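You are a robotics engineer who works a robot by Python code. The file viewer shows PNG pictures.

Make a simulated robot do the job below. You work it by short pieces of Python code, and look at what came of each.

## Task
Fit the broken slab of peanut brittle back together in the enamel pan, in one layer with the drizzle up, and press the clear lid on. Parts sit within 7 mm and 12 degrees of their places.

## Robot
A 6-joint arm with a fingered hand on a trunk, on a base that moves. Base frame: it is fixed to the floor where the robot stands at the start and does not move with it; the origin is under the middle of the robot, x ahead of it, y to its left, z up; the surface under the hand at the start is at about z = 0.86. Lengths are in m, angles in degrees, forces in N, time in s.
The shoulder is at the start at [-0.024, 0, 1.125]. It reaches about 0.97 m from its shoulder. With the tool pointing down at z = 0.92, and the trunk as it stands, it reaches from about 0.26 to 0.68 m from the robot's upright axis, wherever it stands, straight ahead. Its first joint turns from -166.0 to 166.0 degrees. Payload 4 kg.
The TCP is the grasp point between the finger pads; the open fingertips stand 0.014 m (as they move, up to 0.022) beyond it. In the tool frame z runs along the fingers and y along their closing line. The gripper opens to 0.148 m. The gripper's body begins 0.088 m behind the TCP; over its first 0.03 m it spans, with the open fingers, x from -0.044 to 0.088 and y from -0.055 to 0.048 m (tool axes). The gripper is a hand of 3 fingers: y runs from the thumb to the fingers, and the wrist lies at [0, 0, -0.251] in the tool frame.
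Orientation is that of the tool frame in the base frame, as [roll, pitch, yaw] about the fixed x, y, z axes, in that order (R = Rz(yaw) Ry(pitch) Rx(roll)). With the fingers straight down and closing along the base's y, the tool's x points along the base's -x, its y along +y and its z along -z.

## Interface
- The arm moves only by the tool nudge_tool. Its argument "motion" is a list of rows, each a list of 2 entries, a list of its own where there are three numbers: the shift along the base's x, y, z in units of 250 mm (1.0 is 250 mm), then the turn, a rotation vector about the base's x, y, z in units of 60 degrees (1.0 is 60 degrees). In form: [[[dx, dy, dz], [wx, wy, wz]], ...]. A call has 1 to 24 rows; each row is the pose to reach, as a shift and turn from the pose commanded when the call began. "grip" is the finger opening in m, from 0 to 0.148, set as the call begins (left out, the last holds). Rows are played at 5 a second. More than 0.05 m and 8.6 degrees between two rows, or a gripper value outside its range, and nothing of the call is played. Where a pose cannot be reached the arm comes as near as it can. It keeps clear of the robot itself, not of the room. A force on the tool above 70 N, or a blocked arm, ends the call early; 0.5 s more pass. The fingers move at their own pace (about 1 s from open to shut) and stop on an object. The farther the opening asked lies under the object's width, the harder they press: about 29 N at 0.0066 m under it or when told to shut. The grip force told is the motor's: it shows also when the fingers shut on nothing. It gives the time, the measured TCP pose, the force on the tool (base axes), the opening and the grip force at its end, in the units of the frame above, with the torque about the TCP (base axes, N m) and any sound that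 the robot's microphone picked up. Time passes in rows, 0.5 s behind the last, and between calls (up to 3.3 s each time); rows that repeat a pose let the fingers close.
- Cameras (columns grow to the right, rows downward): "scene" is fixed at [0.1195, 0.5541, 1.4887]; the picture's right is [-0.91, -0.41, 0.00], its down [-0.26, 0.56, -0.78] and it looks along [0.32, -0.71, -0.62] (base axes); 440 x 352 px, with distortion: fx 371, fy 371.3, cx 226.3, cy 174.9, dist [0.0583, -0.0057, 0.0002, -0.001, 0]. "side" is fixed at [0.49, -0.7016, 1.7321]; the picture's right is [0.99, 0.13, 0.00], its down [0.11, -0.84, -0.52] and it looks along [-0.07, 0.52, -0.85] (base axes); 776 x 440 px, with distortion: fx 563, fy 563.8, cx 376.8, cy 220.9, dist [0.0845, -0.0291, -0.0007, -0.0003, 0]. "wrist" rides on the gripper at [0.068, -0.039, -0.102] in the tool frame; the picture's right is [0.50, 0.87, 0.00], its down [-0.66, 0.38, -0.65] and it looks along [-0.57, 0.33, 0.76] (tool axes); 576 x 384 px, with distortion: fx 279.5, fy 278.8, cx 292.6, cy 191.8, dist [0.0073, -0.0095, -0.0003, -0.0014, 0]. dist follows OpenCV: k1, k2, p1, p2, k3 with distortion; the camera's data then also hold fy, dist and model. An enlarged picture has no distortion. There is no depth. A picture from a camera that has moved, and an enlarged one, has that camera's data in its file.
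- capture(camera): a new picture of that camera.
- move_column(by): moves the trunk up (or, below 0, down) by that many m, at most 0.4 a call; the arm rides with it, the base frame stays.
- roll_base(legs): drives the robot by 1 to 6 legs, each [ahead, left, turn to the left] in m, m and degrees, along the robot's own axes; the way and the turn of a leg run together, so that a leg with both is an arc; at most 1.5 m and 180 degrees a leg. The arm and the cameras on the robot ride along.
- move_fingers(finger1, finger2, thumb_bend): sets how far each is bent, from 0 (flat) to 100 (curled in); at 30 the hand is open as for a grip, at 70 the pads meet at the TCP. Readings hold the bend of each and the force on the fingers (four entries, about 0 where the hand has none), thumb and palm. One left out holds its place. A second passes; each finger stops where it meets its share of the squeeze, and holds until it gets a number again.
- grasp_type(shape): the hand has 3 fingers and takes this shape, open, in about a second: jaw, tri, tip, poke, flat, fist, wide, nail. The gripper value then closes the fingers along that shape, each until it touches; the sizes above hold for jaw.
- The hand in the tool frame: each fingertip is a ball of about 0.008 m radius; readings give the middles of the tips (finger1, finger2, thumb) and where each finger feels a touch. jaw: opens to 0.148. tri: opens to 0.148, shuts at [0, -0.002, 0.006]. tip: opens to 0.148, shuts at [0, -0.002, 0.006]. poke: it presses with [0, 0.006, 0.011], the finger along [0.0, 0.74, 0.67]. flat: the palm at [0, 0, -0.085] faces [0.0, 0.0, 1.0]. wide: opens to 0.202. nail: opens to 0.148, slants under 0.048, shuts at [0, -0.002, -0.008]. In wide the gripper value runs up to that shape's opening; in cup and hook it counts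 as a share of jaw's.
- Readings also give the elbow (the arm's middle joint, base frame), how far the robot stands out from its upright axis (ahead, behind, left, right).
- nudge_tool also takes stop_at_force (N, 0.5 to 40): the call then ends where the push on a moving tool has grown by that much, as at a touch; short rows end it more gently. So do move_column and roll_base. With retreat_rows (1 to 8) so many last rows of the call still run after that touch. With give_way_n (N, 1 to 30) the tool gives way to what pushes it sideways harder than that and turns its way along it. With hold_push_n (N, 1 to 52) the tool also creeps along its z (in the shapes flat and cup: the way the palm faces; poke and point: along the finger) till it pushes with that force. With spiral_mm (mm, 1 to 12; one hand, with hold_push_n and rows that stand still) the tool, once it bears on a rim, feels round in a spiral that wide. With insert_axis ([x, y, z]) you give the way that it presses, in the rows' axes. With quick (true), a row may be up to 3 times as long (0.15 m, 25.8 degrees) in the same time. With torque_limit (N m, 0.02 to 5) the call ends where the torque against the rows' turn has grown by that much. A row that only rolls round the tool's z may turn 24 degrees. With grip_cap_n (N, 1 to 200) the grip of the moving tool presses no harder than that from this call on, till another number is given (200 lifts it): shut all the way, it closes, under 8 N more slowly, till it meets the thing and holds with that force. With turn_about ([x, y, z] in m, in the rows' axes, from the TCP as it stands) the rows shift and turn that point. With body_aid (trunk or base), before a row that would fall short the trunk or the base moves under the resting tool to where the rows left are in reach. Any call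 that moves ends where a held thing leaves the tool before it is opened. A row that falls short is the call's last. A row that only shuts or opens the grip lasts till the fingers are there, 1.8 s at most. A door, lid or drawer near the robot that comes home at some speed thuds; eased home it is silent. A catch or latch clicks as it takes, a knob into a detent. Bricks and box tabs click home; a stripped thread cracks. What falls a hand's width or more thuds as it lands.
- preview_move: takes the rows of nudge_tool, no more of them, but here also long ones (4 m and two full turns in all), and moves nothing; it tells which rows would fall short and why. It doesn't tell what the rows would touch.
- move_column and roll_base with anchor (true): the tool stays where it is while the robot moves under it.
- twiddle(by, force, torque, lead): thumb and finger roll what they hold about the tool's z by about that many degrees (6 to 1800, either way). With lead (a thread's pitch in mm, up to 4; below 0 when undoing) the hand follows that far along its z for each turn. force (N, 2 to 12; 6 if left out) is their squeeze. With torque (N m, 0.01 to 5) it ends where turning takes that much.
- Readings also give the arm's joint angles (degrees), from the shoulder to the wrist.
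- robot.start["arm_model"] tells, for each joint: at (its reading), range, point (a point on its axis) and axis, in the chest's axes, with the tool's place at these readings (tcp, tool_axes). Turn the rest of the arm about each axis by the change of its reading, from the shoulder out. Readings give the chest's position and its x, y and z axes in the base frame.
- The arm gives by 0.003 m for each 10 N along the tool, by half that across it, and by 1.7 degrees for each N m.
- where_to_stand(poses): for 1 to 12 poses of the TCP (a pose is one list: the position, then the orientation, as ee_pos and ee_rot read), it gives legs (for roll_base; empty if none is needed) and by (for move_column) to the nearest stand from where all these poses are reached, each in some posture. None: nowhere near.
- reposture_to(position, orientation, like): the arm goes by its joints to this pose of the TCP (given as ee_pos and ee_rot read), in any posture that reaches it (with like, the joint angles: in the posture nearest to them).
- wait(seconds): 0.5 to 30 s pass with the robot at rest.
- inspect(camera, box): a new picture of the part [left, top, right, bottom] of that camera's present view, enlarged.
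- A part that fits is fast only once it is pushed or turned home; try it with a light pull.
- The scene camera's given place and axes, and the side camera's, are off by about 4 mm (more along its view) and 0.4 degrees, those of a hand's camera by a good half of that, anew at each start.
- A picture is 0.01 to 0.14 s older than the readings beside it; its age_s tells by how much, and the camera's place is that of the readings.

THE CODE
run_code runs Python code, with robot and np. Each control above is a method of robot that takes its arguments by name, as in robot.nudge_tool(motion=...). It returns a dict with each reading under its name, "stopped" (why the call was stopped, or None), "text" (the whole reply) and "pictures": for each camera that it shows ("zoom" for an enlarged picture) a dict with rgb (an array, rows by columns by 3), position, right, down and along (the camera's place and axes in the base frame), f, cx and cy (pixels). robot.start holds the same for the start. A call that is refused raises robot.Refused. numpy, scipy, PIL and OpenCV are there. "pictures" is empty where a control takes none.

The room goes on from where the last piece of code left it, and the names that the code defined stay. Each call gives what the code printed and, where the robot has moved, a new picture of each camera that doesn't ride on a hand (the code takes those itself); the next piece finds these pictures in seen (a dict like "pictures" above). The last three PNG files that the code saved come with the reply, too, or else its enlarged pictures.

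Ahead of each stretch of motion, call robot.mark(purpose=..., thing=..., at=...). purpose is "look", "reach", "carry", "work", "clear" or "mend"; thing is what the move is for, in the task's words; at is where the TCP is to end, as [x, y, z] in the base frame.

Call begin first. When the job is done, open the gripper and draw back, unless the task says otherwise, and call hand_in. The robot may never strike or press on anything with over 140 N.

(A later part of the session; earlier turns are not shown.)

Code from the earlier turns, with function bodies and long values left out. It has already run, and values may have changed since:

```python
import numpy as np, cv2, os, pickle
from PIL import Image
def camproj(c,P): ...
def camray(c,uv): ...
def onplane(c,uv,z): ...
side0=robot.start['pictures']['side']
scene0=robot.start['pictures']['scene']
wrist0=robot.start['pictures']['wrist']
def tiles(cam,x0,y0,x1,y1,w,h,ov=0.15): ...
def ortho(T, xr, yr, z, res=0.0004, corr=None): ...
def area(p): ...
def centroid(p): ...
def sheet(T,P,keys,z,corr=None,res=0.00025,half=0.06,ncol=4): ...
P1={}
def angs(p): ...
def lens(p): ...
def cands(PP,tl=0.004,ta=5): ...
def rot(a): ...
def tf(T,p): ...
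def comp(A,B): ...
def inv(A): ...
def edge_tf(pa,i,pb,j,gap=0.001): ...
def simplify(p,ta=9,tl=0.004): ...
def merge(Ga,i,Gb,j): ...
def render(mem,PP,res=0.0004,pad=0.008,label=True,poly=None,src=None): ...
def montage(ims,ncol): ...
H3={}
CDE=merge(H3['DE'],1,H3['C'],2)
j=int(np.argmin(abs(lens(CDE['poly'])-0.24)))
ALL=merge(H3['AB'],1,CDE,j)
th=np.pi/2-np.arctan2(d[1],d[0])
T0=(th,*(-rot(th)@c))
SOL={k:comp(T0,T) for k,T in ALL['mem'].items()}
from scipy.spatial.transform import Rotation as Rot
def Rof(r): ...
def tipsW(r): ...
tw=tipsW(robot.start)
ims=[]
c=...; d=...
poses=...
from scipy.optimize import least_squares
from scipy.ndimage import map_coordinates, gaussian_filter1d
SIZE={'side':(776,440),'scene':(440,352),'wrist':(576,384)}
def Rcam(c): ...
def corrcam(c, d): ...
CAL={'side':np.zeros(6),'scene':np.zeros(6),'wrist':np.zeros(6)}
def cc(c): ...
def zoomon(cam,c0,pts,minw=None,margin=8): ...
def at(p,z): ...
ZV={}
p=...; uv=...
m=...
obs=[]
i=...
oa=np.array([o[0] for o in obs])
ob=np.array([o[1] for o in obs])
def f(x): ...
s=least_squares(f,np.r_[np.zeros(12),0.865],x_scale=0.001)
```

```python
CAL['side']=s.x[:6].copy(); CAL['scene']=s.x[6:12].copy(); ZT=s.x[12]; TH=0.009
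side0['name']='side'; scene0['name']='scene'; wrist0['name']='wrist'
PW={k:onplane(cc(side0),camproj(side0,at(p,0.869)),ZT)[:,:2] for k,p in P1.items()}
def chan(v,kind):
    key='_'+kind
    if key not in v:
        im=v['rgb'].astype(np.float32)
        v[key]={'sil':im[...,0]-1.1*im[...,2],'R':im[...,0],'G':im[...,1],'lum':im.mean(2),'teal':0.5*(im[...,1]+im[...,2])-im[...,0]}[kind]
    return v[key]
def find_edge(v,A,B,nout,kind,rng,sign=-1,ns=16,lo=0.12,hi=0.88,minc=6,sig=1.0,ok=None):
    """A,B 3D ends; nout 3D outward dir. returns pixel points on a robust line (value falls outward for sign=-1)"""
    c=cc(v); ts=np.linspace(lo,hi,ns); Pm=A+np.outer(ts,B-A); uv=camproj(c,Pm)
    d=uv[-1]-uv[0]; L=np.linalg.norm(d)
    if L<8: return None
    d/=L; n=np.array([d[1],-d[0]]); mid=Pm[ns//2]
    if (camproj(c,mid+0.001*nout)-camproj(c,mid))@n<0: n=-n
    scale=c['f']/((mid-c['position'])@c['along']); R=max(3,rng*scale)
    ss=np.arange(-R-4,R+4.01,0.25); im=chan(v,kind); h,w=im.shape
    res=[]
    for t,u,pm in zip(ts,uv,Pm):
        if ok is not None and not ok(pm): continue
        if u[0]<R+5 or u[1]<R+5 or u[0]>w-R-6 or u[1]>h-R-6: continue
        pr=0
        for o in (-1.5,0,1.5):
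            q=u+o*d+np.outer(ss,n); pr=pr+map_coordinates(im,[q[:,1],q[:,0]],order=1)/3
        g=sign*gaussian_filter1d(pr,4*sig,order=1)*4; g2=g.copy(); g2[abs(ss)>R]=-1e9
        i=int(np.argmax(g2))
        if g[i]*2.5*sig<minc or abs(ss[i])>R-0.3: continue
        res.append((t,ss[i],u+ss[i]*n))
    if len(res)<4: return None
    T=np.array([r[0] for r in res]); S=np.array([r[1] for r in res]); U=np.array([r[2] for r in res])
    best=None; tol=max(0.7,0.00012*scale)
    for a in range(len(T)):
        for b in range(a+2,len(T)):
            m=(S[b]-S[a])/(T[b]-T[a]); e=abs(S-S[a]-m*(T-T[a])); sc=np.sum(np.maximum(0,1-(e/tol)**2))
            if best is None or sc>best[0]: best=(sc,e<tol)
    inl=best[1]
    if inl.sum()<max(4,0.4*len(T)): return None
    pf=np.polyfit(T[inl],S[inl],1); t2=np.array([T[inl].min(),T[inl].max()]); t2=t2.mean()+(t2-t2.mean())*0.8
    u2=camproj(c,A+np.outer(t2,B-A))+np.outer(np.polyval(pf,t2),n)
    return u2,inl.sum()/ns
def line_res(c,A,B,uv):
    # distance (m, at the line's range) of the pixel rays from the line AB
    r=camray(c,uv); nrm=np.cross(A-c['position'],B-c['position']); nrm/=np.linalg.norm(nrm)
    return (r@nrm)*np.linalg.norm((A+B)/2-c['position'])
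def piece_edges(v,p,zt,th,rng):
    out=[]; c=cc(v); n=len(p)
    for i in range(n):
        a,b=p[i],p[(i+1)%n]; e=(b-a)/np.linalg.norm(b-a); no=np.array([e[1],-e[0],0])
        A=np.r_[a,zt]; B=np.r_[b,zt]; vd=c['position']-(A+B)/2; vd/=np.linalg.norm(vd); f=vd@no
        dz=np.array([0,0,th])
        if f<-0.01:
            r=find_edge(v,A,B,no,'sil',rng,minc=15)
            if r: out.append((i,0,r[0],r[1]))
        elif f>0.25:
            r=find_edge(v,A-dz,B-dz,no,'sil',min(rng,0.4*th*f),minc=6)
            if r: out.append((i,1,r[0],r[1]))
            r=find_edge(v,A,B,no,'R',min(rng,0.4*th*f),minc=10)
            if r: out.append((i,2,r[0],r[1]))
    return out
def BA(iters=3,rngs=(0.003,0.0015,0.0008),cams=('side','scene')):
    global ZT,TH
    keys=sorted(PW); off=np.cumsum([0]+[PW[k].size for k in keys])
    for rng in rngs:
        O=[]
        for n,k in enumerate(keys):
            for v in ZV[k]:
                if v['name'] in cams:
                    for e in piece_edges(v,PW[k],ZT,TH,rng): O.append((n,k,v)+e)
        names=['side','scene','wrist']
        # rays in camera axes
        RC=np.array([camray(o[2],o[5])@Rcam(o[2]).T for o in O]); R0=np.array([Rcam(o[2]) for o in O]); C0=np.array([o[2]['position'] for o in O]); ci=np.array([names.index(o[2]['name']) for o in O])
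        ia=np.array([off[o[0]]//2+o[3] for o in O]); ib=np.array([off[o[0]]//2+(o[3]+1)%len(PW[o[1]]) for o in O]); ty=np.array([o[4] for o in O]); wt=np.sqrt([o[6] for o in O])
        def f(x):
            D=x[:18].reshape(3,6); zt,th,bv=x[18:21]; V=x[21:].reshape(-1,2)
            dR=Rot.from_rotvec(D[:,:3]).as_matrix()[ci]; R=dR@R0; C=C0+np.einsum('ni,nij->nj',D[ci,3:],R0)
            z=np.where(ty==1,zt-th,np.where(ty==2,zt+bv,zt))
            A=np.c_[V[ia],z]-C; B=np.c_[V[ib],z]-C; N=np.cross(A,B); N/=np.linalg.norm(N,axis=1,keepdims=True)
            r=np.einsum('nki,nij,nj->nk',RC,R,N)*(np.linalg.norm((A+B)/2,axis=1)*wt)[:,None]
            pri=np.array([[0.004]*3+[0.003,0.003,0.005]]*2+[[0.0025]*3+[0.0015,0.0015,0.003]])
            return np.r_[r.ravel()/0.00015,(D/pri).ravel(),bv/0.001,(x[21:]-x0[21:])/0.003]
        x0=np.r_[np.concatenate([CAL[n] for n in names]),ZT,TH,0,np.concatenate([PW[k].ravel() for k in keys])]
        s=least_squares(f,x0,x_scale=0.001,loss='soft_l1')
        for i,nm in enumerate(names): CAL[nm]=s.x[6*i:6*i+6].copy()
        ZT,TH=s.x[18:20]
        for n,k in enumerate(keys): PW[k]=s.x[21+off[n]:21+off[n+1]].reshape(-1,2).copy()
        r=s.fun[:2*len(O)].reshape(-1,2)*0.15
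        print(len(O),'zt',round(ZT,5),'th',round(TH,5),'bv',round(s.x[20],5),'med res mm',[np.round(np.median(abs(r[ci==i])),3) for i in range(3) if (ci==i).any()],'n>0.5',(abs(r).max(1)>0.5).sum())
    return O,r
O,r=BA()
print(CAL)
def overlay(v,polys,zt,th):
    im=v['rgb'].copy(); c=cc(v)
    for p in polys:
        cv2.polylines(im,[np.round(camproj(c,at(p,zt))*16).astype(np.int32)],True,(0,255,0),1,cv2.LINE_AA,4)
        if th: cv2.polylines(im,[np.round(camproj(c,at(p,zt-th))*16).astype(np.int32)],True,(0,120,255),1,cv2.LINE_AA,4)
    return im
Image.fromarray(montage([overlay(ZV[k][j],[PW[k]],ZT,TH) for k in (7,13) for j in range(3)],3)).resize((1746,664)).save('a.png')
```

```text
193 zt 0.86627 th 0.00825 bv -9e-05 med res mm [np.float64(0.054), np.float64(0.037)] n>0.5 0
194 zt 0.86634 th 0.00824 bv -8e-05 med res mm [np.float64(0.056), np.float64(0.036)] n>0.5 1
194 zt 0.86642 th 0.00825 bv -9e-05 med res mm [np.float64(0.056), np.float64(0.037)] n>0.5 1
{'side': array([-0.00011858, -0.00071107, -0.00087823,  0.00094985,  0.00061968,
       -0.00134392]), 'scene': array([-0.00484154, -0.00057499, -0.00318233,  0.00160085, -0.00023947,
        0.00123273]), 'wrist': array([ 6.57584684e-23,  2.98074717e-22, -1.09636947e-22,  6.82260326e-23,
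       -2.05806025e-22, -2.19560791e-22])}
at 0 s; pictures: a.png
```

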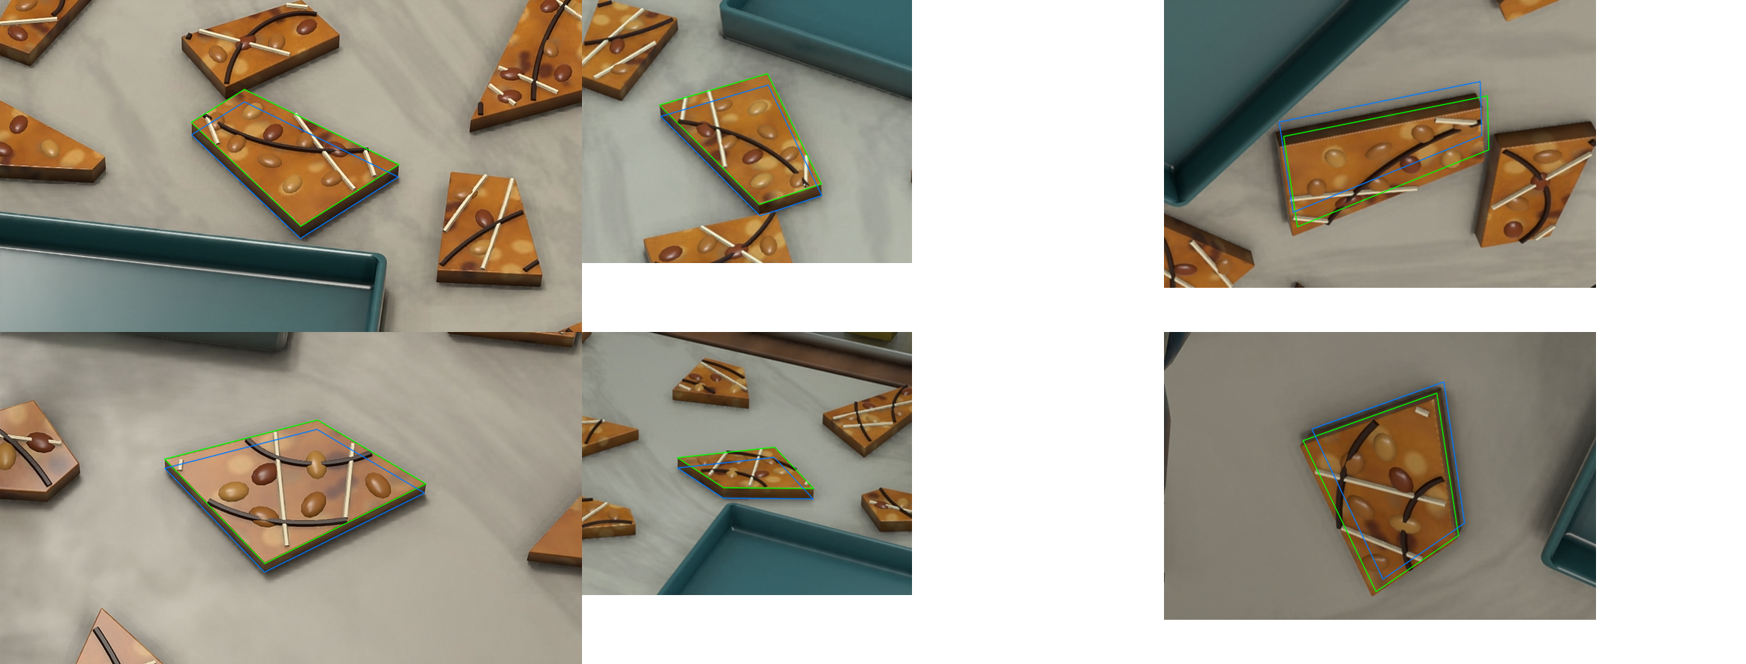

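```python
for k in (18,14,2): ZV[k]=ZV[k][:2]
# coarse alignment of wrist camera by silhouettes
def sil_fit(views,name,rng):
    O=[]
    for k,v in views:
        c=cc(v); p=PW[k]
        for i in range(len(p)):
            a,b=p[i],p[(i+1)%len(p)]; e=(b-a)/np.linalg.norm(b-a); no=np.array([e[1],-e[0],0])
            A=np.r_[a,ZT];B=np.r_[b,ZT]; vd=c['position']-(A+B)/2; vd/=np.linalg.norm(vd)
            if vd@no<-0.01:
                r=find_edge(v,A,B,no,'sil',rng,minc=15)
                if r: O.append((v,A,B,r[0]))
    def f(d): return np.r_[np.concatenate([line_res(corrcam(v,d),A,B,u) for v,A,B,u in O])/0.0003,d/0.003]
    s=least_squares(f,CAL[name],x_scale=0.001,loss='soft_l1'); CAL[name]=s.x; print(len(O),np.round(s.x,4),np.median(abs(s.fun))*0.3)
wv=[(k,v[2]) for k,v in ZV.items() if len(v)>2]
sil_fit(wv,'wrist',0.007); sil_fit(wv,'wrist',0.002)
O,r=BA(rngs=(0.0015,0.0008),cams=('side','scene','wrist'))
print({k:np.round(v,4) for k,v in CAL.items()})
ims=[]
pc=np.array([[0.272,0.005],[0.458,0.003],[0.456,-0.265],[0.27,-0.263]])
PANV=[]
for q in pc:
    pts=np.array([[*q,0.858],[*q,0.88]])
    vs=[zoomon('side',side0,pts),zoomon('scene',scene0,pts),zoomon('wrist',wrist0,pts)]
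    PANV+=vs
    for v in vs:
        u=camproj(cc(v),pts).mean(0); x0=int(np.clip(u[0]-120,0,v['rgb'].shape[1]-240)); y0=int(np.clip(u[1]-110,0,v['rgb'].shape[0]-220))
        ims.append(cv2.resize(np.clip(v['rgb'][y0:y0+220,x0:x0+240]*1.4,0,255).astype(np.uint8),None,fx=1.8,fy=1.8,interpolation=cv2.INTER_CUBIC))
Image.fromarray(montage([ims[3*i+j] for j in range(3) for i in range(4)],4)).save('a.png')
```

```text
19 [ 0.  0. -0.  0. -0. -0.] 1.9027046437087751
7 [ 0.  0. -0.  0. -0. -0.] 0.457671251971007
208 zt 0.86828 th 0.00822 bv -8e-05 med res mm [np.float64(0.057), np.float64(0.037), np.float64(0.174)] n>0.5 4
218 zt 0.86896 th 0.00826 bv -0.0001 med res mm [np.float64(0.056), np.float64(0.036), np.float64(0.03)] n>0.5 1
{'side': array([-0.0001, -0.001 , -0.0014,  0.0008, -0.0008, -0.0026]), 'scene': array([-0.0049, -0.0011, -0.0036,  0.001 , -0.0022,  0.0005]), 'wrist': array([ 0.0004, -0.0023,  0.0048,  0.0002, -0.0016, -0.0007])}
at 0 s; pictures: a.png
```

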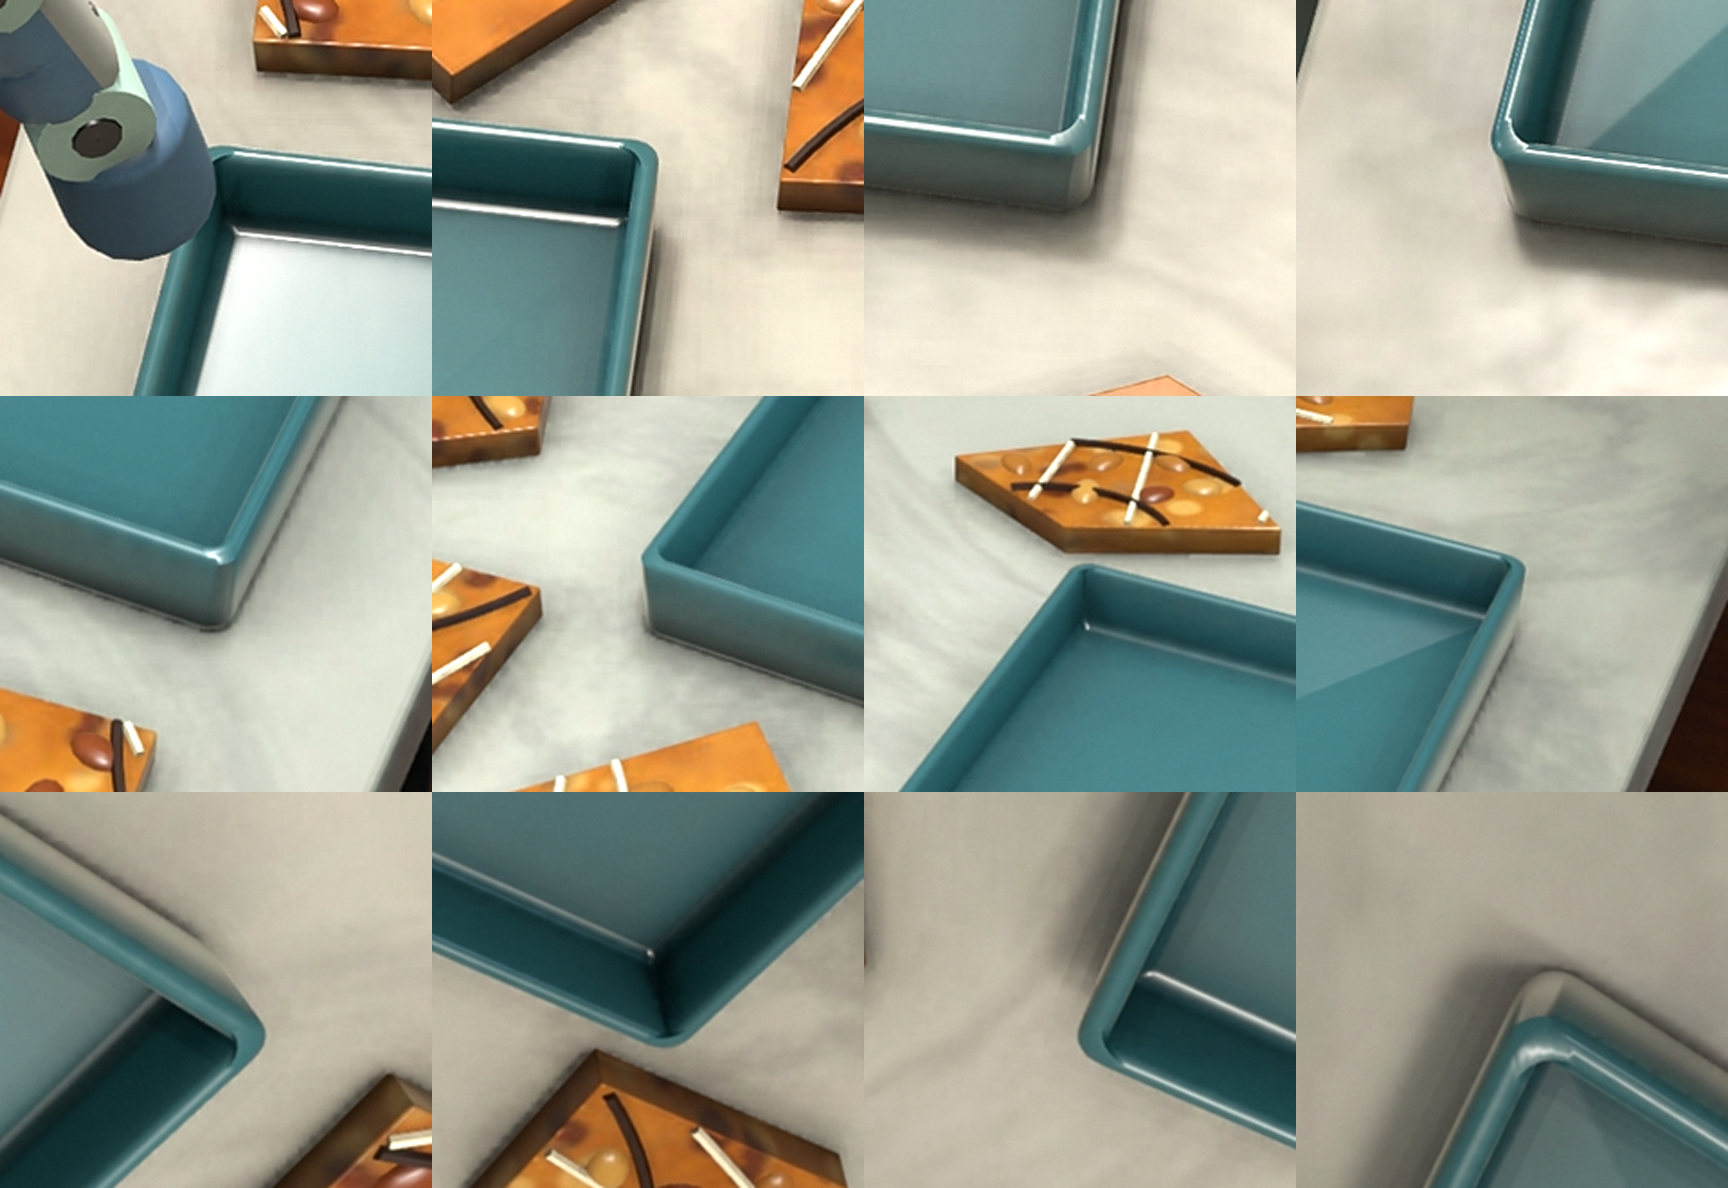

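```python
O,r=BA(rngs=(0.0008,),cams=('side','scene','wrist'))
try:
    import matplotlib; matplotlib.use('Agg'); import matplotlib.pyplot as plt; print('mpl ok')
except Exception as e: print(e)
PAN=np.array([0.364,-0.130,np.radians(-0.4)])
def panW(q,z,PAN_=None):
    P=PAN if PAN_ is None else PAN_
    q=np.atleast_2d(q); return np.c_[tf((P[2],P[0],P[1]),q),np.broadcast_to(z,len(q))]
WALL={'+x':(np.array([1,0.]),0.094,0.134),'-x':(np.array([-1,0.]),0.094,0.134),'+y':(np.array([0,1.]),0.134,0.094),'-y':(np.array([0,-1.]),0.134,0.094)}
WV={}
for nm,(n,h,l) in WALL.items():
    t=np.array([-n[1],n[0]])
    for sgn in (-0.55,0.55):
        q=n*h+t*l*sgn; pts=np.vstack([panW(q,0.86),panW(q,0.885)])
        for cam,c0 in (('side',side0),('scene',scene0),('wrist',wrist0)):
            WV[nm,sgn,cam]=zoomon(cam,c0,pts)
rows=[]
for nm,(n,h,l) in WALL.items():
    t=np.array([-n[1],n[0]])
    for cam in ('side','scene','wrist'):
        st=[]
        for sgn in (-0.55,0.55):
            v=WV[nm,sgn,cam]; ss=np.arange(-0.035,0.035,0.00005); ts=np.linspace(-0.008,0.008,32)
            Q=n*(h+ss)[None,:,None]+t*(l*sgn+ts)[:,None,None]
            uv=camproj(cc(v),panW(Q.reshape(-1,2),0.872)).reshape(32,-1,2).astype(np.float32)
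            im=cv2.remap(v['rgb'],uv[...,0],uv[...,1],cv2.INTER_CUBIC).astype(float).mean(0,keepdims=True).repeat(30,0)
            st.append(np.clip(255*(im/200)**0.8,0,255).astype(np.uint8))
        im=np.vstack(st+[np.full((22,1400,3),255,np.uint8)])
        for j in range(-35,35):
            x=(j+35)*20; cv2.line(im,(x,60),(x,64 if j%5 else 68),(0,0,0),1)
            if j%5==0: cv2.putText(im,str(j),(x-6,79),0,0.35,(0,0,0),1)
        cv2.putText(im,nm+' '+cam,(5,20),0,0.6,(255,0,0),2); rows.append(im)
Image.fromarray(np.vstack(rows)).save('a.png')
```

```text
246 zt 0.86895 th 0.00824 bv -9e-05 med res mm [np.float64(0.059), np.float64(0.032), np.float64(0.032)] n>0.5 0
No module named 'matplotlib'
at 0 s; pictures: a.png
```

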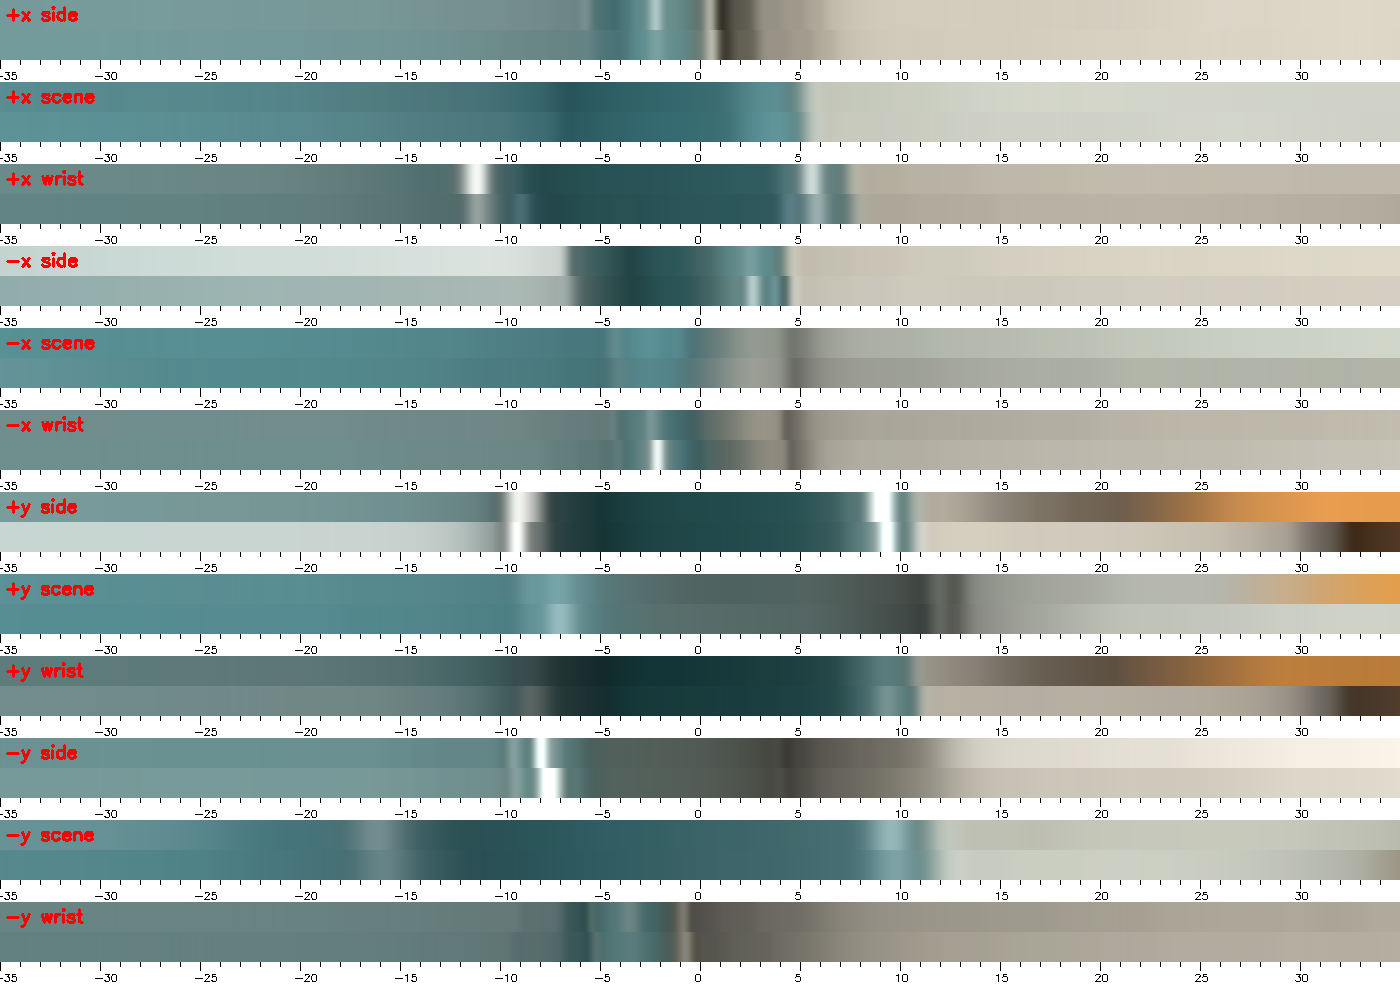

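```python
PAN=np.array([0.364-0.00095,-0.130+0.00213,np.radians(-0.45)])
def procrustes(A,B):
    a=A-A.mean(0); b=B-B.mean(0); th=np.arctan2((a[:,0]*b[:,1]-a[:,1]*b[:,0]).sum(),(a*b).sum()); t=B.mean(0)-rot(th)@A.mean(0); return (th,t[0],t[1])
SH={k:p-centroid(p) for k,p in PW.items()}      # shapes about their centroids, as they lie
POSE={k:(0.0,*centroid(p)) for k,p in PW.items()}
LAY={k:procrustes(SH[k],tf(SOL[k],P1[k])) for k in SH}
def adjacency(LAY):
    adj=[];wall=[]
    Q={k:tf(LAY[k],SH[k]) for k in LAY}
    for a in Q:
        for i in range(len(Q[a])):
            a0,a1=Q[a][i],Q[a][(i+1)%len(Q[a])]; La=np.linalg.norm(a1-a0); e=(a1-a0)/La; n=np.array([e[1],-e[0]])
            for ax,hh in ((0,0.089),(1,0.127)):
                if abs(n[ax])>0.99 and abs(((a0+a1)/2)[ax]*np.sign(n[ax])-hh)<0.006: wall.append((a,i,ax,int(np.sign(n[ax]))))
            for b in Q:
                if b<=a: continue
                for j in range(len(Q[b])):
                    b0,b1=Q[b][j],Q[b][(j+1)%len(Q[b])]; eb=(b1-b0)/np.linalg.norm(b1-b0)
                    if e@eb>-0.995: continue
                    t0,t1=max(0,(b1-a0)@e),min(La,(b0-a0)@e)
                    if t1-t0<0.004: continue
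                    m=a0+e*(t0+t1)/2
                    if abs((m-b0)@np.array([eb[1],-eb[0]]))<0.004: adj.append((a,i,b,j,t0/La,t1/La))
    return adj,wall
ADJ,WL=adjacency(LAY); KS=sorted(SH); print(len(ADJ),len(WL))
def gaps(L,hx,hy):
    Q={k:tf(L[k],SH[k]) for k in L}; g=[];w=[]
    for a,i,b,j,t0,t1 in ADJ:
        a0,a1=Q[a][i],Q[a][(i+1)%len(Q[a])]; b0,b1=Q[b][j],Q[b][(j+1)%len(Q[b])]; eb=(b1-b0)/np.linalg.norm(b1-b0); nb=np.array([eb[1],-eb[0]])
        g+=[(a0+(a1-a0)*t-b0)@nb for t in (t0,t1)]
    for a,i,ax,sg in WL:
        w+=[(hx,hy)[ax]-sg*Q[a][(i+d)%len(Q[a])][ax] for d in (0,1)]
    return np.array(g),np.array(w)
def f(x):
    L={k:x[3*n:3*n+3] for n,k in enumerate(KS)}; g,w=gaps(L,x[-2],x[-1]); return np.r_[g-x[-3],w]*1000
s=least_squares(f,np.r_[np.concatenate([LAY[k] for k in KS]),0.001,0.089,0.127],x_scale=0.001)
print('gap,hx,hy',s.x[-3:],'rms',np.sqrt(np.mean(s.fun**2)),abs(s.fun).max())
LAY={k:tuple(s.x[3*n:3*n+3]) for n,k in enumerate(KS)}
for k in KS: print(k,np.round(POSE[k][1:],4),'->',np.round(LAY[k][1:],4),round((np.degrees(LAY[k][0])+180)%360-180,1),np.round(lens(SH[k])*1000,1))
Image.fromarray(np.zeros((4,4,3),np.uint8)).save('a.png')
```

```text
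37 17
gap,hx,hy [0.00091214 0.08959905 0.12874916] rms 0.15260784887690865 0.7616473820849313
1 [0.2832 0.1484] -> [-0.0069  0.0038] 144.9 [21.3 62.1 34.8 64.8]
2 [0.387 0.135] -> [-0.0235  0.0308] -9.5 [61.9 28.3 61.1 37.6]
3 [0.5198 0.1482] -> [0.0715 0.0146] -165.4 [59.1 67.7 32.3 90.7]
4 [0.5937 0.1287] -> [-0.0604 -0.0415] -105.1 [47.7 91.  32.6 65. ]
5 [0.7229 0.1197] -> [ 0.0525 -0.0616] 30.8 [82.9 49.3 88.8 34.6]
6 [0.2915 0.0597] -> [-0.0558 -0.1162] -152.9 [51.8  9.8 67.2 42.9]
7 [0.4093 0.0679] -> [ 0.0542 -0.106 ] 43.6 [78.1 57.  82.6 31.3]
8 [0.5003 0.0375] -> [0.0601 0.1102] -89.4 [45.5 55.4 28.7 56.9]
9 [ 0.5357 -0.0412] -> [0.0614 0.0689] -17.5 [54.9 64.2 28.2 55.2]
10 [ 0.539  -0.1273] -> [-0.0098 -0.0383] -96.0 [57.6 57.1 75.5]
11 [ 0.5454 -0.2266] -> [0.0186 0.0533] 94.2 [17.7 45.3 55.  77.2]
12 [ 0.3524 -0.323 ] -> [-0.0268 -0.0707] 169.8 [59.  16.7 31.5 56.6 15.6]
13 [ 0.4663 -0.3205] -> [ 0.0321 -0.0178] 67.7 [67.4 47.  59.3 55.1]
14 [ 0.5989 -0.3133] -> [-0.0628  0.0991] 126.1 [65.  32.4 53.5 71. ]
15 [ 0.7236 -0.3315] -> [-0.002   0.1049] -130.5 [88.1 59.1 58.3 54.3]
16 [ 0.2921 -0.4159] -> [-0.0702  0.001 ] -166.2 [31.  63.2 63.9 40.3]
17 [ 0.4105 -0.4235] -> [-0.055  0.056] 125.7 [23.4 72.2 51.1 92.1]
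18 [ 0.5329 -0.4187] -> [-0.011  -0.1045] 4.2 [32.3 51.7 56.  42.6]
19 [ 0.6701 -0.4292] -> [-0.0706 -0.0916] -2.5 [27.5 50.9 30.7 37.1]
at 0 s; pictures: none, as the robot has not moved
```

```python
def crop(v,im,p,z,m=25,size=None):
    uv=camproj(cc(v),at(p,z)); lo=np.maximum(uv.min(0)-m,0).astype(int); hi=(uv.max(0)+m).astype(int)
    c=im[lo[1]:hi[1],lo[0]:hi[0]]
    if size: s=size/max(c.shape[:2]); c=cv2.resize(c,None,fx=s,fy=s,interpolation=cv2.INTER_CUBIC)
    return c
g,w=gaps(LAY,s.x[-2],s.x[-1])
for n,a in enumerate(ADJ):
    if abs(g[2*n:2*n+2]-s.x[-3]).max()>0.00025: print(a[:4],np.round(g[2*n:2*n+2]*1000,2))
for n,a in enumerate(WL):
    if abs(w[2*n:2*n+2]).max()>0.0002: print('w',a,np.round(w[2*n:2*n+2]*1000,2))
for k in KS:
    cnt=[sum(1 for o in O if o[1]==k and o[3]==i) for i in range(len(PW[k]))]
    if min(cnt)<2: print(k,cnt)
ims=[crop(ZV[k][0],overlay(ZV[k][0],[PW[k]],ZT,TH),PW[k],ZT,size=380) for k in KS]
Image.fromarray(montage(ims,5)).save('a.png')
```

```text
(8, 1, 9, 3) [0.58 0.94]
(11, 0, 13, 1) [1.23 1.23]
(11, 2, 15, 2) [0.99 1.67]
(11, 3, 17, 0) [1.22 1.12]
(14, 3, 17, 1) [0.6  0.67]
w (3, 3, 0, 1) [ 0.25 -0.03]
w (5, 1, 0, 1) [-0.23 -0.01]
w (8, 3, 1, 1) [-0.06 -0.24]
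w (14, 1, 1, 1) [-0.04 -0.32]
w (15, 0, 1, 1) [0.41 0.25]
2 [3, 1, 3, 3]
5 [3, 1, 3, 3]
6 [5, 3, 4, 1]
14 [3, 1, 3, 3]
17 [3, 1, 3, 3]
18 [3, 2, 3, 1]
19 [2, 1, 1, 3]
at 0 s; pictures: a.png
```

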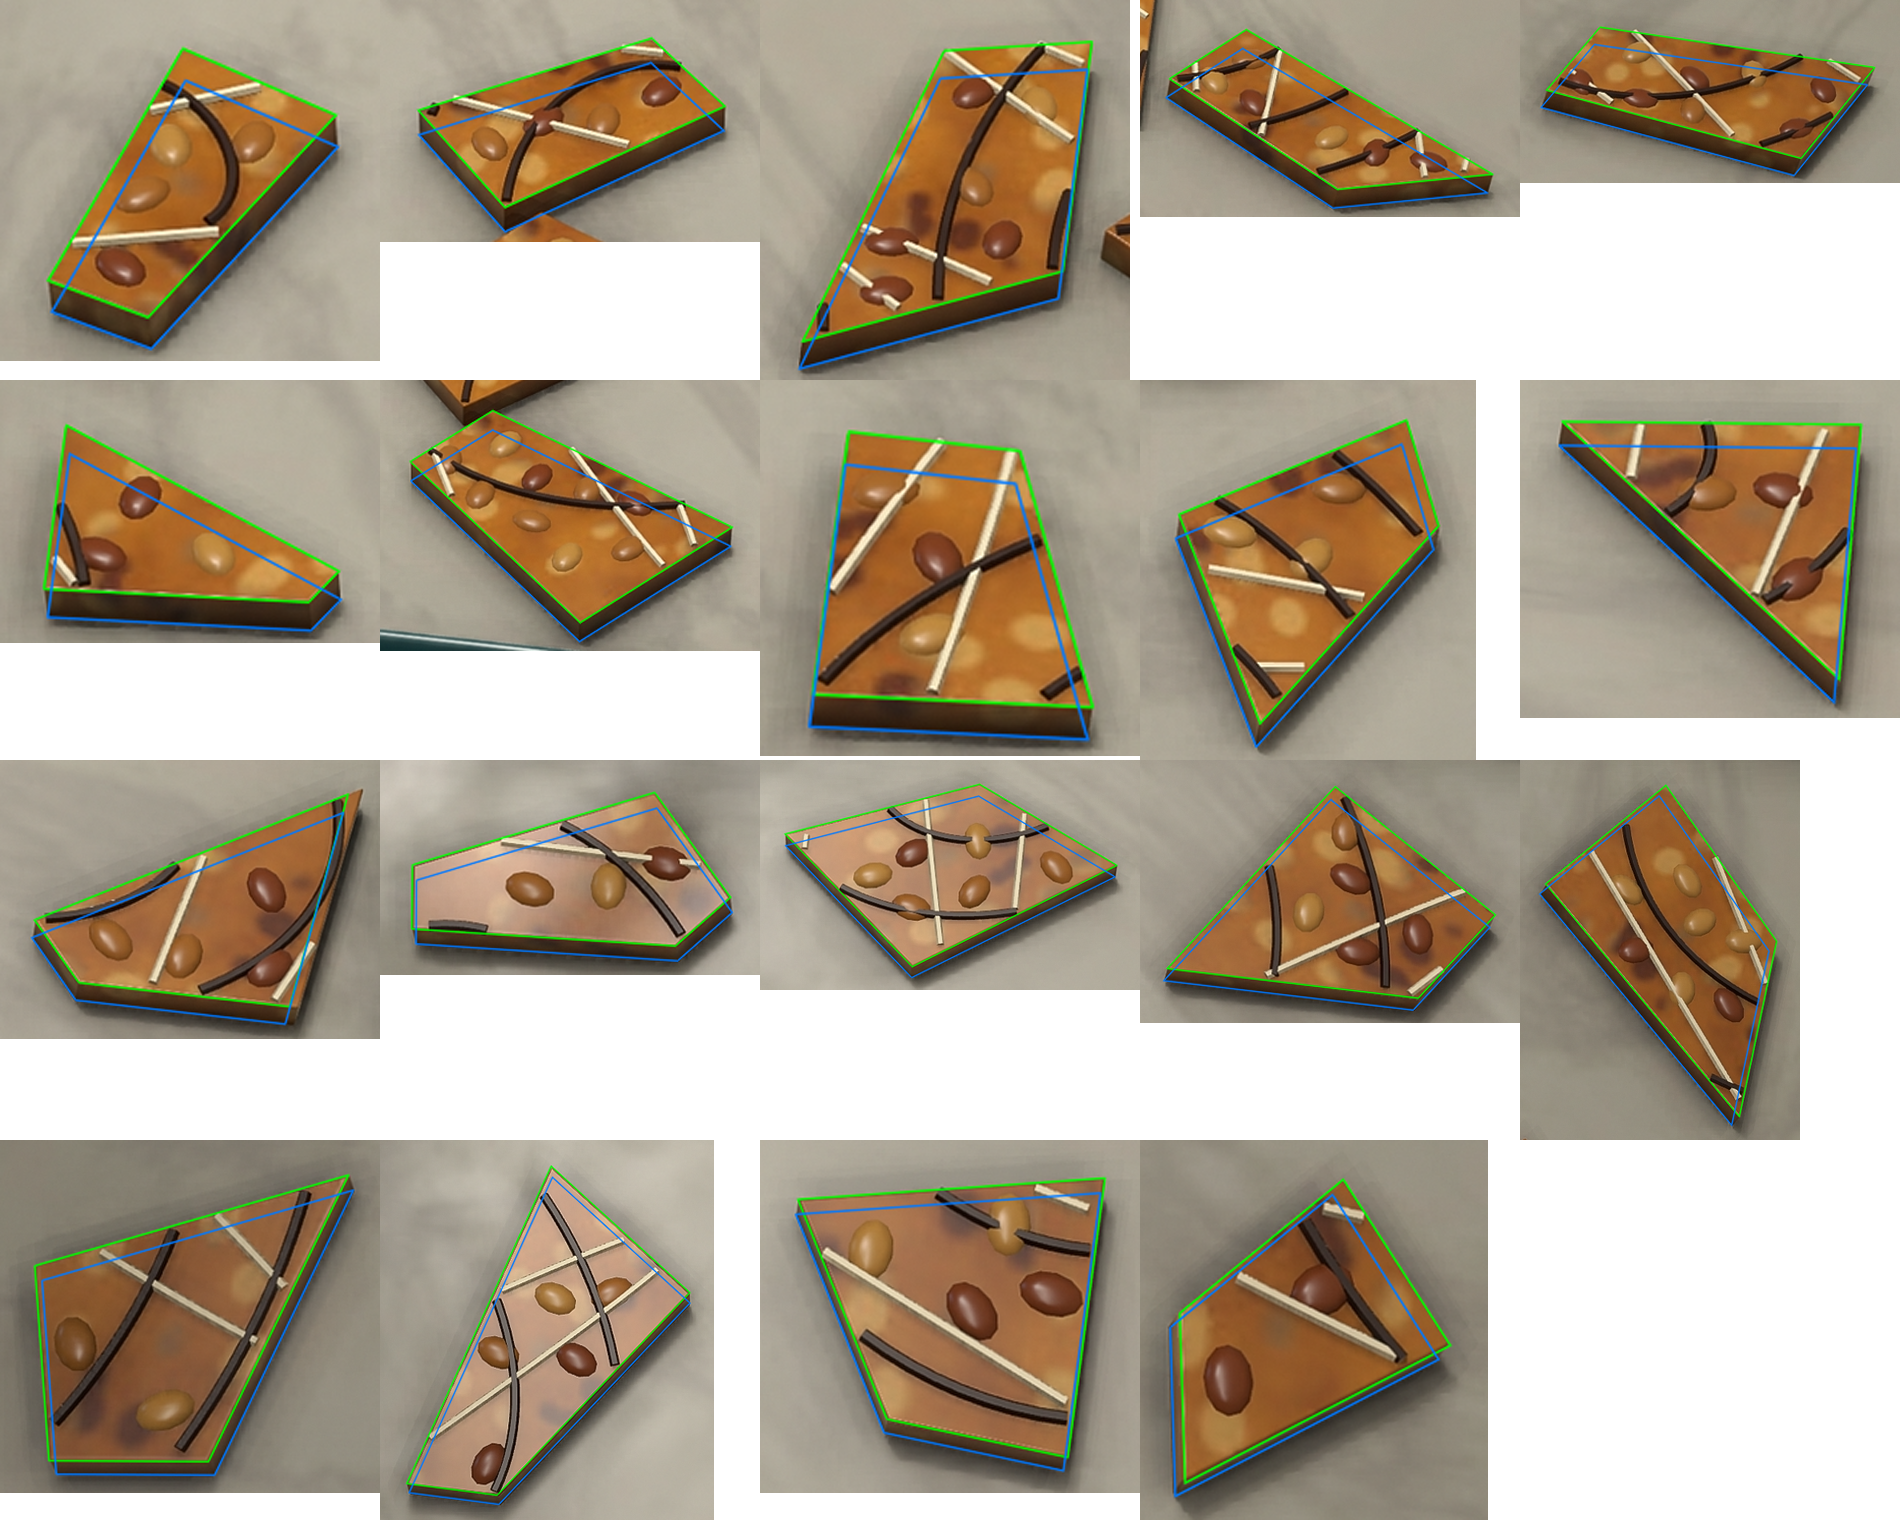

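```python
PW[11]=onplane(cc(side0),camproj(side0,at(P1[11],0.869)),ZT)[:,:2]
_pe=piece_edges
def piece_edges2(v,p,zt,th,rng):
    out=_pe(v,p,zt,th,rng)
    if v is ZV[11][1]: out=[o for o in out if o[0]!=2]
    return out
piece_edges=piece_edges2
O,r=BA(rngs=(0.0008,0.0006),cams=('side','scene','wrist'))
piece_edges=_pe
SH={k:p-centroid(p) for k,p in PW.items()}; POSE={k:(0.0,*centroid(p)) for k,p in PW.items()}
def f(x):
    L={k:x[3*n:3*n+3] for n,k in enumerate(KS)}; g,w=gaps(L,x[-2],x[-1]); return np.r_[g-x[-3],w]*1000
s=least_squares(f,np.r_[np.concatenate([LAY[k] for k in KS]),0.001,0.089,0.127],x_scale=0.001)
print('gap,hx,hy',s.x[-3:],'rms',np.sqrt(np.mean(s.fun**2)),abs(s.fun).max(), np.round(lens(SH[11])*1000,1))
LAY={k:tuple(s.x[3*n:3*n+3]) for n,k in enumerate(KS)}
g,w=gaps(LAY,s.x[-2],s.x[-1])
for n,a in enumerate(ADJ):
    if abs(g[2*n:2*n+2]-s.x[-3]).max()>0.0002: print(a[:4],np.round(g[2*n:2*n+2]*1000,2))
for n,a in enumerate(WL):
    if abs(w[2*n:2*n+2]).max()>0.0002: print('w',a,np.round(w[2*n:2*n+2]*1000,2))
pickle.dump(dict(PW=PW,SH=SH,LAY=LAY,CAL=CAL,ZT=ZT,TH=TH,PAN=PAN),open('state0.pkl','wb'))
# lid enlargements
LV=[]
for q in [(0.603,0.022),(0.80,0.02),(0.789,-0.258),(0.592,-0.256),(0.695,-0.118)]:
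    pts=np.array([[*q,0.858],[*q,0.88 if q[0]!=0.695 else 0.91]])
    LV.append([zoomon('side',side0,pts),zoomon('scene',scene0,pts),zoomon('wrist',wrist0,pts)])
ims=[]
for j in range(3):
    for vs,q in zip(LV,[(0.603,0.022),(0.80,0.02),(0.789,-0.258),(0.592,-0.256),(0.695,-0.118)]):
        v=vs[j]; u=camproj(cc(v),np.array([*q,0.87 if q[0]!=0.695 else 0.888])); x0=int(np.clip(u[0]-100,0,v['rgb'].shape[1]-200)); y0=int(np.clip(u[1]-100,0,v['rgb'].shape[0]-200))
        ims.append(cv2.resize(np.clip(v['rgb'][y0:y0+200,x0:x0+200]*1.4,0,255).astype(np.uint8),None,fx=1.8,fy=1.8,interpolation=cv2.INTER_CUBIC))
Image.fromarray(montage(ims,5)).save('a.png')
```

```text
245 zt 0.86906 th 0.00825 bv -9e-05 med res mm [np.float64(0.059), np.float64(0.036), np.float64(0.034)] n>0.5 0
245 zt 0.86913 th 0.00824 bv -9e-05 med res mm [np.float64(0.06), np.float64(0.035), np.float64(0.036)] n>0.5 1
gap,hx,hy [0.00134179 0.0900832  0.13010872] rms 0.058975281725802485 0.1812589145285964 [17.7 47.  57.3 81.1]
at 0 s; pictures: a.png
```

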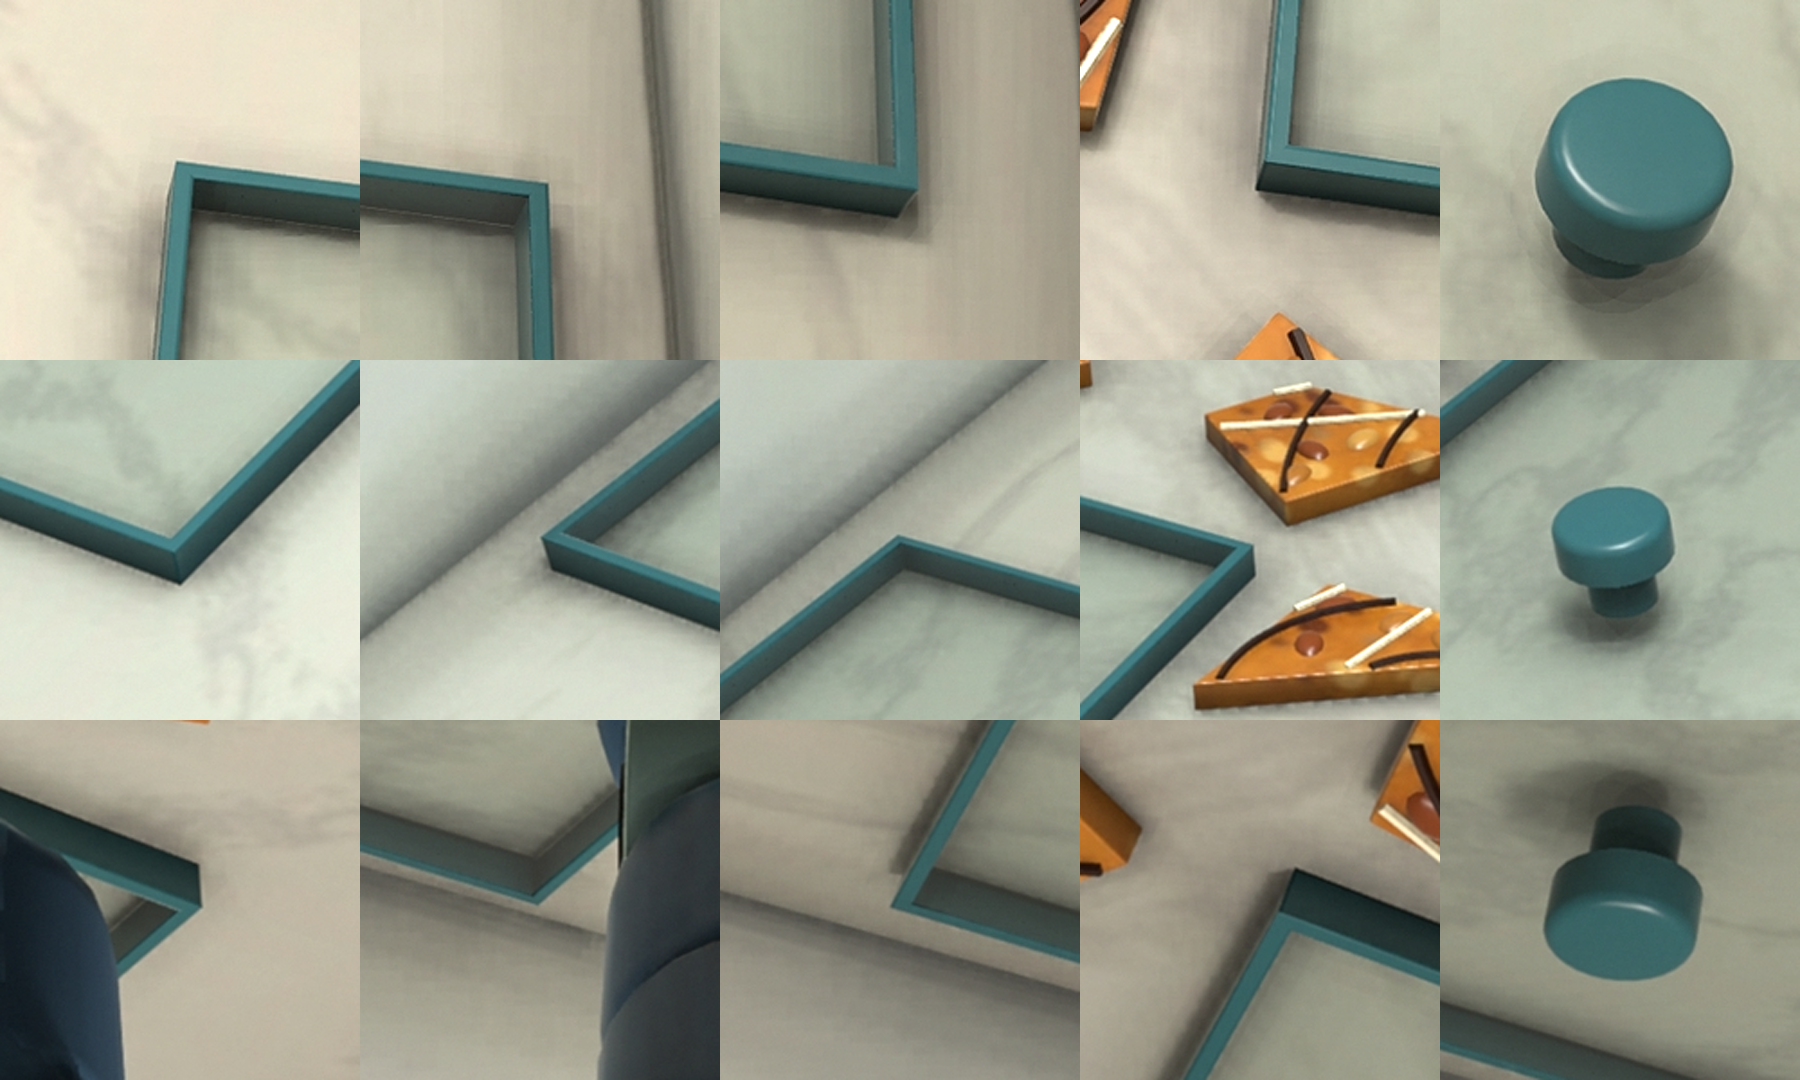

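```python
def prev(p,yaw=180,cur=None):
    cur=cur or robot.start
    d=(np.array(p)-np.array(cur['ee_pos']))/0.25
    R=Rot.from_euler('xyz',[180,0,yaw],degrees=True)*Rot.from_euler('xyz',cur['ee_rot'],degrees=True).inv()
    return robot.preview_move(motion=[[list(map(float,d)),list(map(float,R.as_rotvec(degrees=True)/60))]])['text'].split('\n')[0]
for p in [(0.18,-0.1),(0.2,-0.1),(0.22,-0.1),(0.24,-0.1),(0.2,0),(0.22,0),(0.24,0),(0.26,0),(0.67,0),(0.68,0),(0.69,0),(0.70,0),(0.533,-0.419),(0.6,-0.313)]:
    print(p,prev([*p,0.882])[:150])
for p in [(0.67,0),(0.68,0),(0.69,0)]: print(p,'high',prev([*p,0.94])[:150])
a=robot.inspect(camera='side',box=[30,30,380,400])['pictures']['zoom']
b=robot.inspect(camera='scene',box=[220,110,440,352])['pictures']['zoom']
c=robot.inspect(camera='side',box=[140,150,340,350])['pictures']['zoom']
d=robot.inspect(camera='wrist',box=[330,0,576,164])['pictures']['zoom']
br=lambda im:np.clip(255*(im/255.)**0.6,0,255).astype(np.uint8)
Image.fromarray(montage([br(a['rgb']),br(cv2.resize(b['rgb'],None,fx=1.6,fy=1.6)),br(c['rgb']),br(d['rgb'])],2)).save('a.png')
```

```text
(0.18, -0.1) would fall short: row 1 (row 1: joint 3 at its end (1 is at the shoulder); short by 0.084 m and 0.0 degrees; the last pose is in reach with the trunk 
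(0.2, -0.1) would fall short: row 1 (row 1: joint 3 at its end (1 is at the shoulder); short by 0.065 m and 0.0 degrees; the last pose is in reach with the trunk 
(0.22, -0.1) would fall short: row 1 (row 1: joint 3 at its end (1 is at the shoulder); short by 0.035 m and 0.0 degrees; the last pose is in reach with the trunk 
(0.24, -0.1) every row is in reach
(0.2, 0) would fall short: row 1 (row 1: joint 3 at its end (1 is at the shoulder); short by 0.13 m and 0.0 degrees; the last pose is in reach with the trunk m
(0.22, 0) would fall short: row 1 (row 1: joint 3 at its end (1 is at the shoulder); short by 0.109 m and 0.0 degrees; the last pose is in reach with the trunk 
(0.24, 0) would fall short: row 1 (row 1: joint 3 at its end (1 is at the shoulder); short by 0.072 m and 0.0 degrees; the last pose is in reach with the trunk 
(0.26, 0) every row is in reach
(0.67, 0) every row is in reach
(0.68, 0) every row is in reach
(0.69, 0) every row is in reach
(0.7, 0) every row is in reach
(0.533, -0.419) every row is in reach
(0.6, -0.313) every row is in reach
(0.67, 0) high every row is in reach
(0.68, 0) high every row is in reach
(0.69, 0) high every row is in reach
at 0 s; pictures: scene, side, a.png
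```

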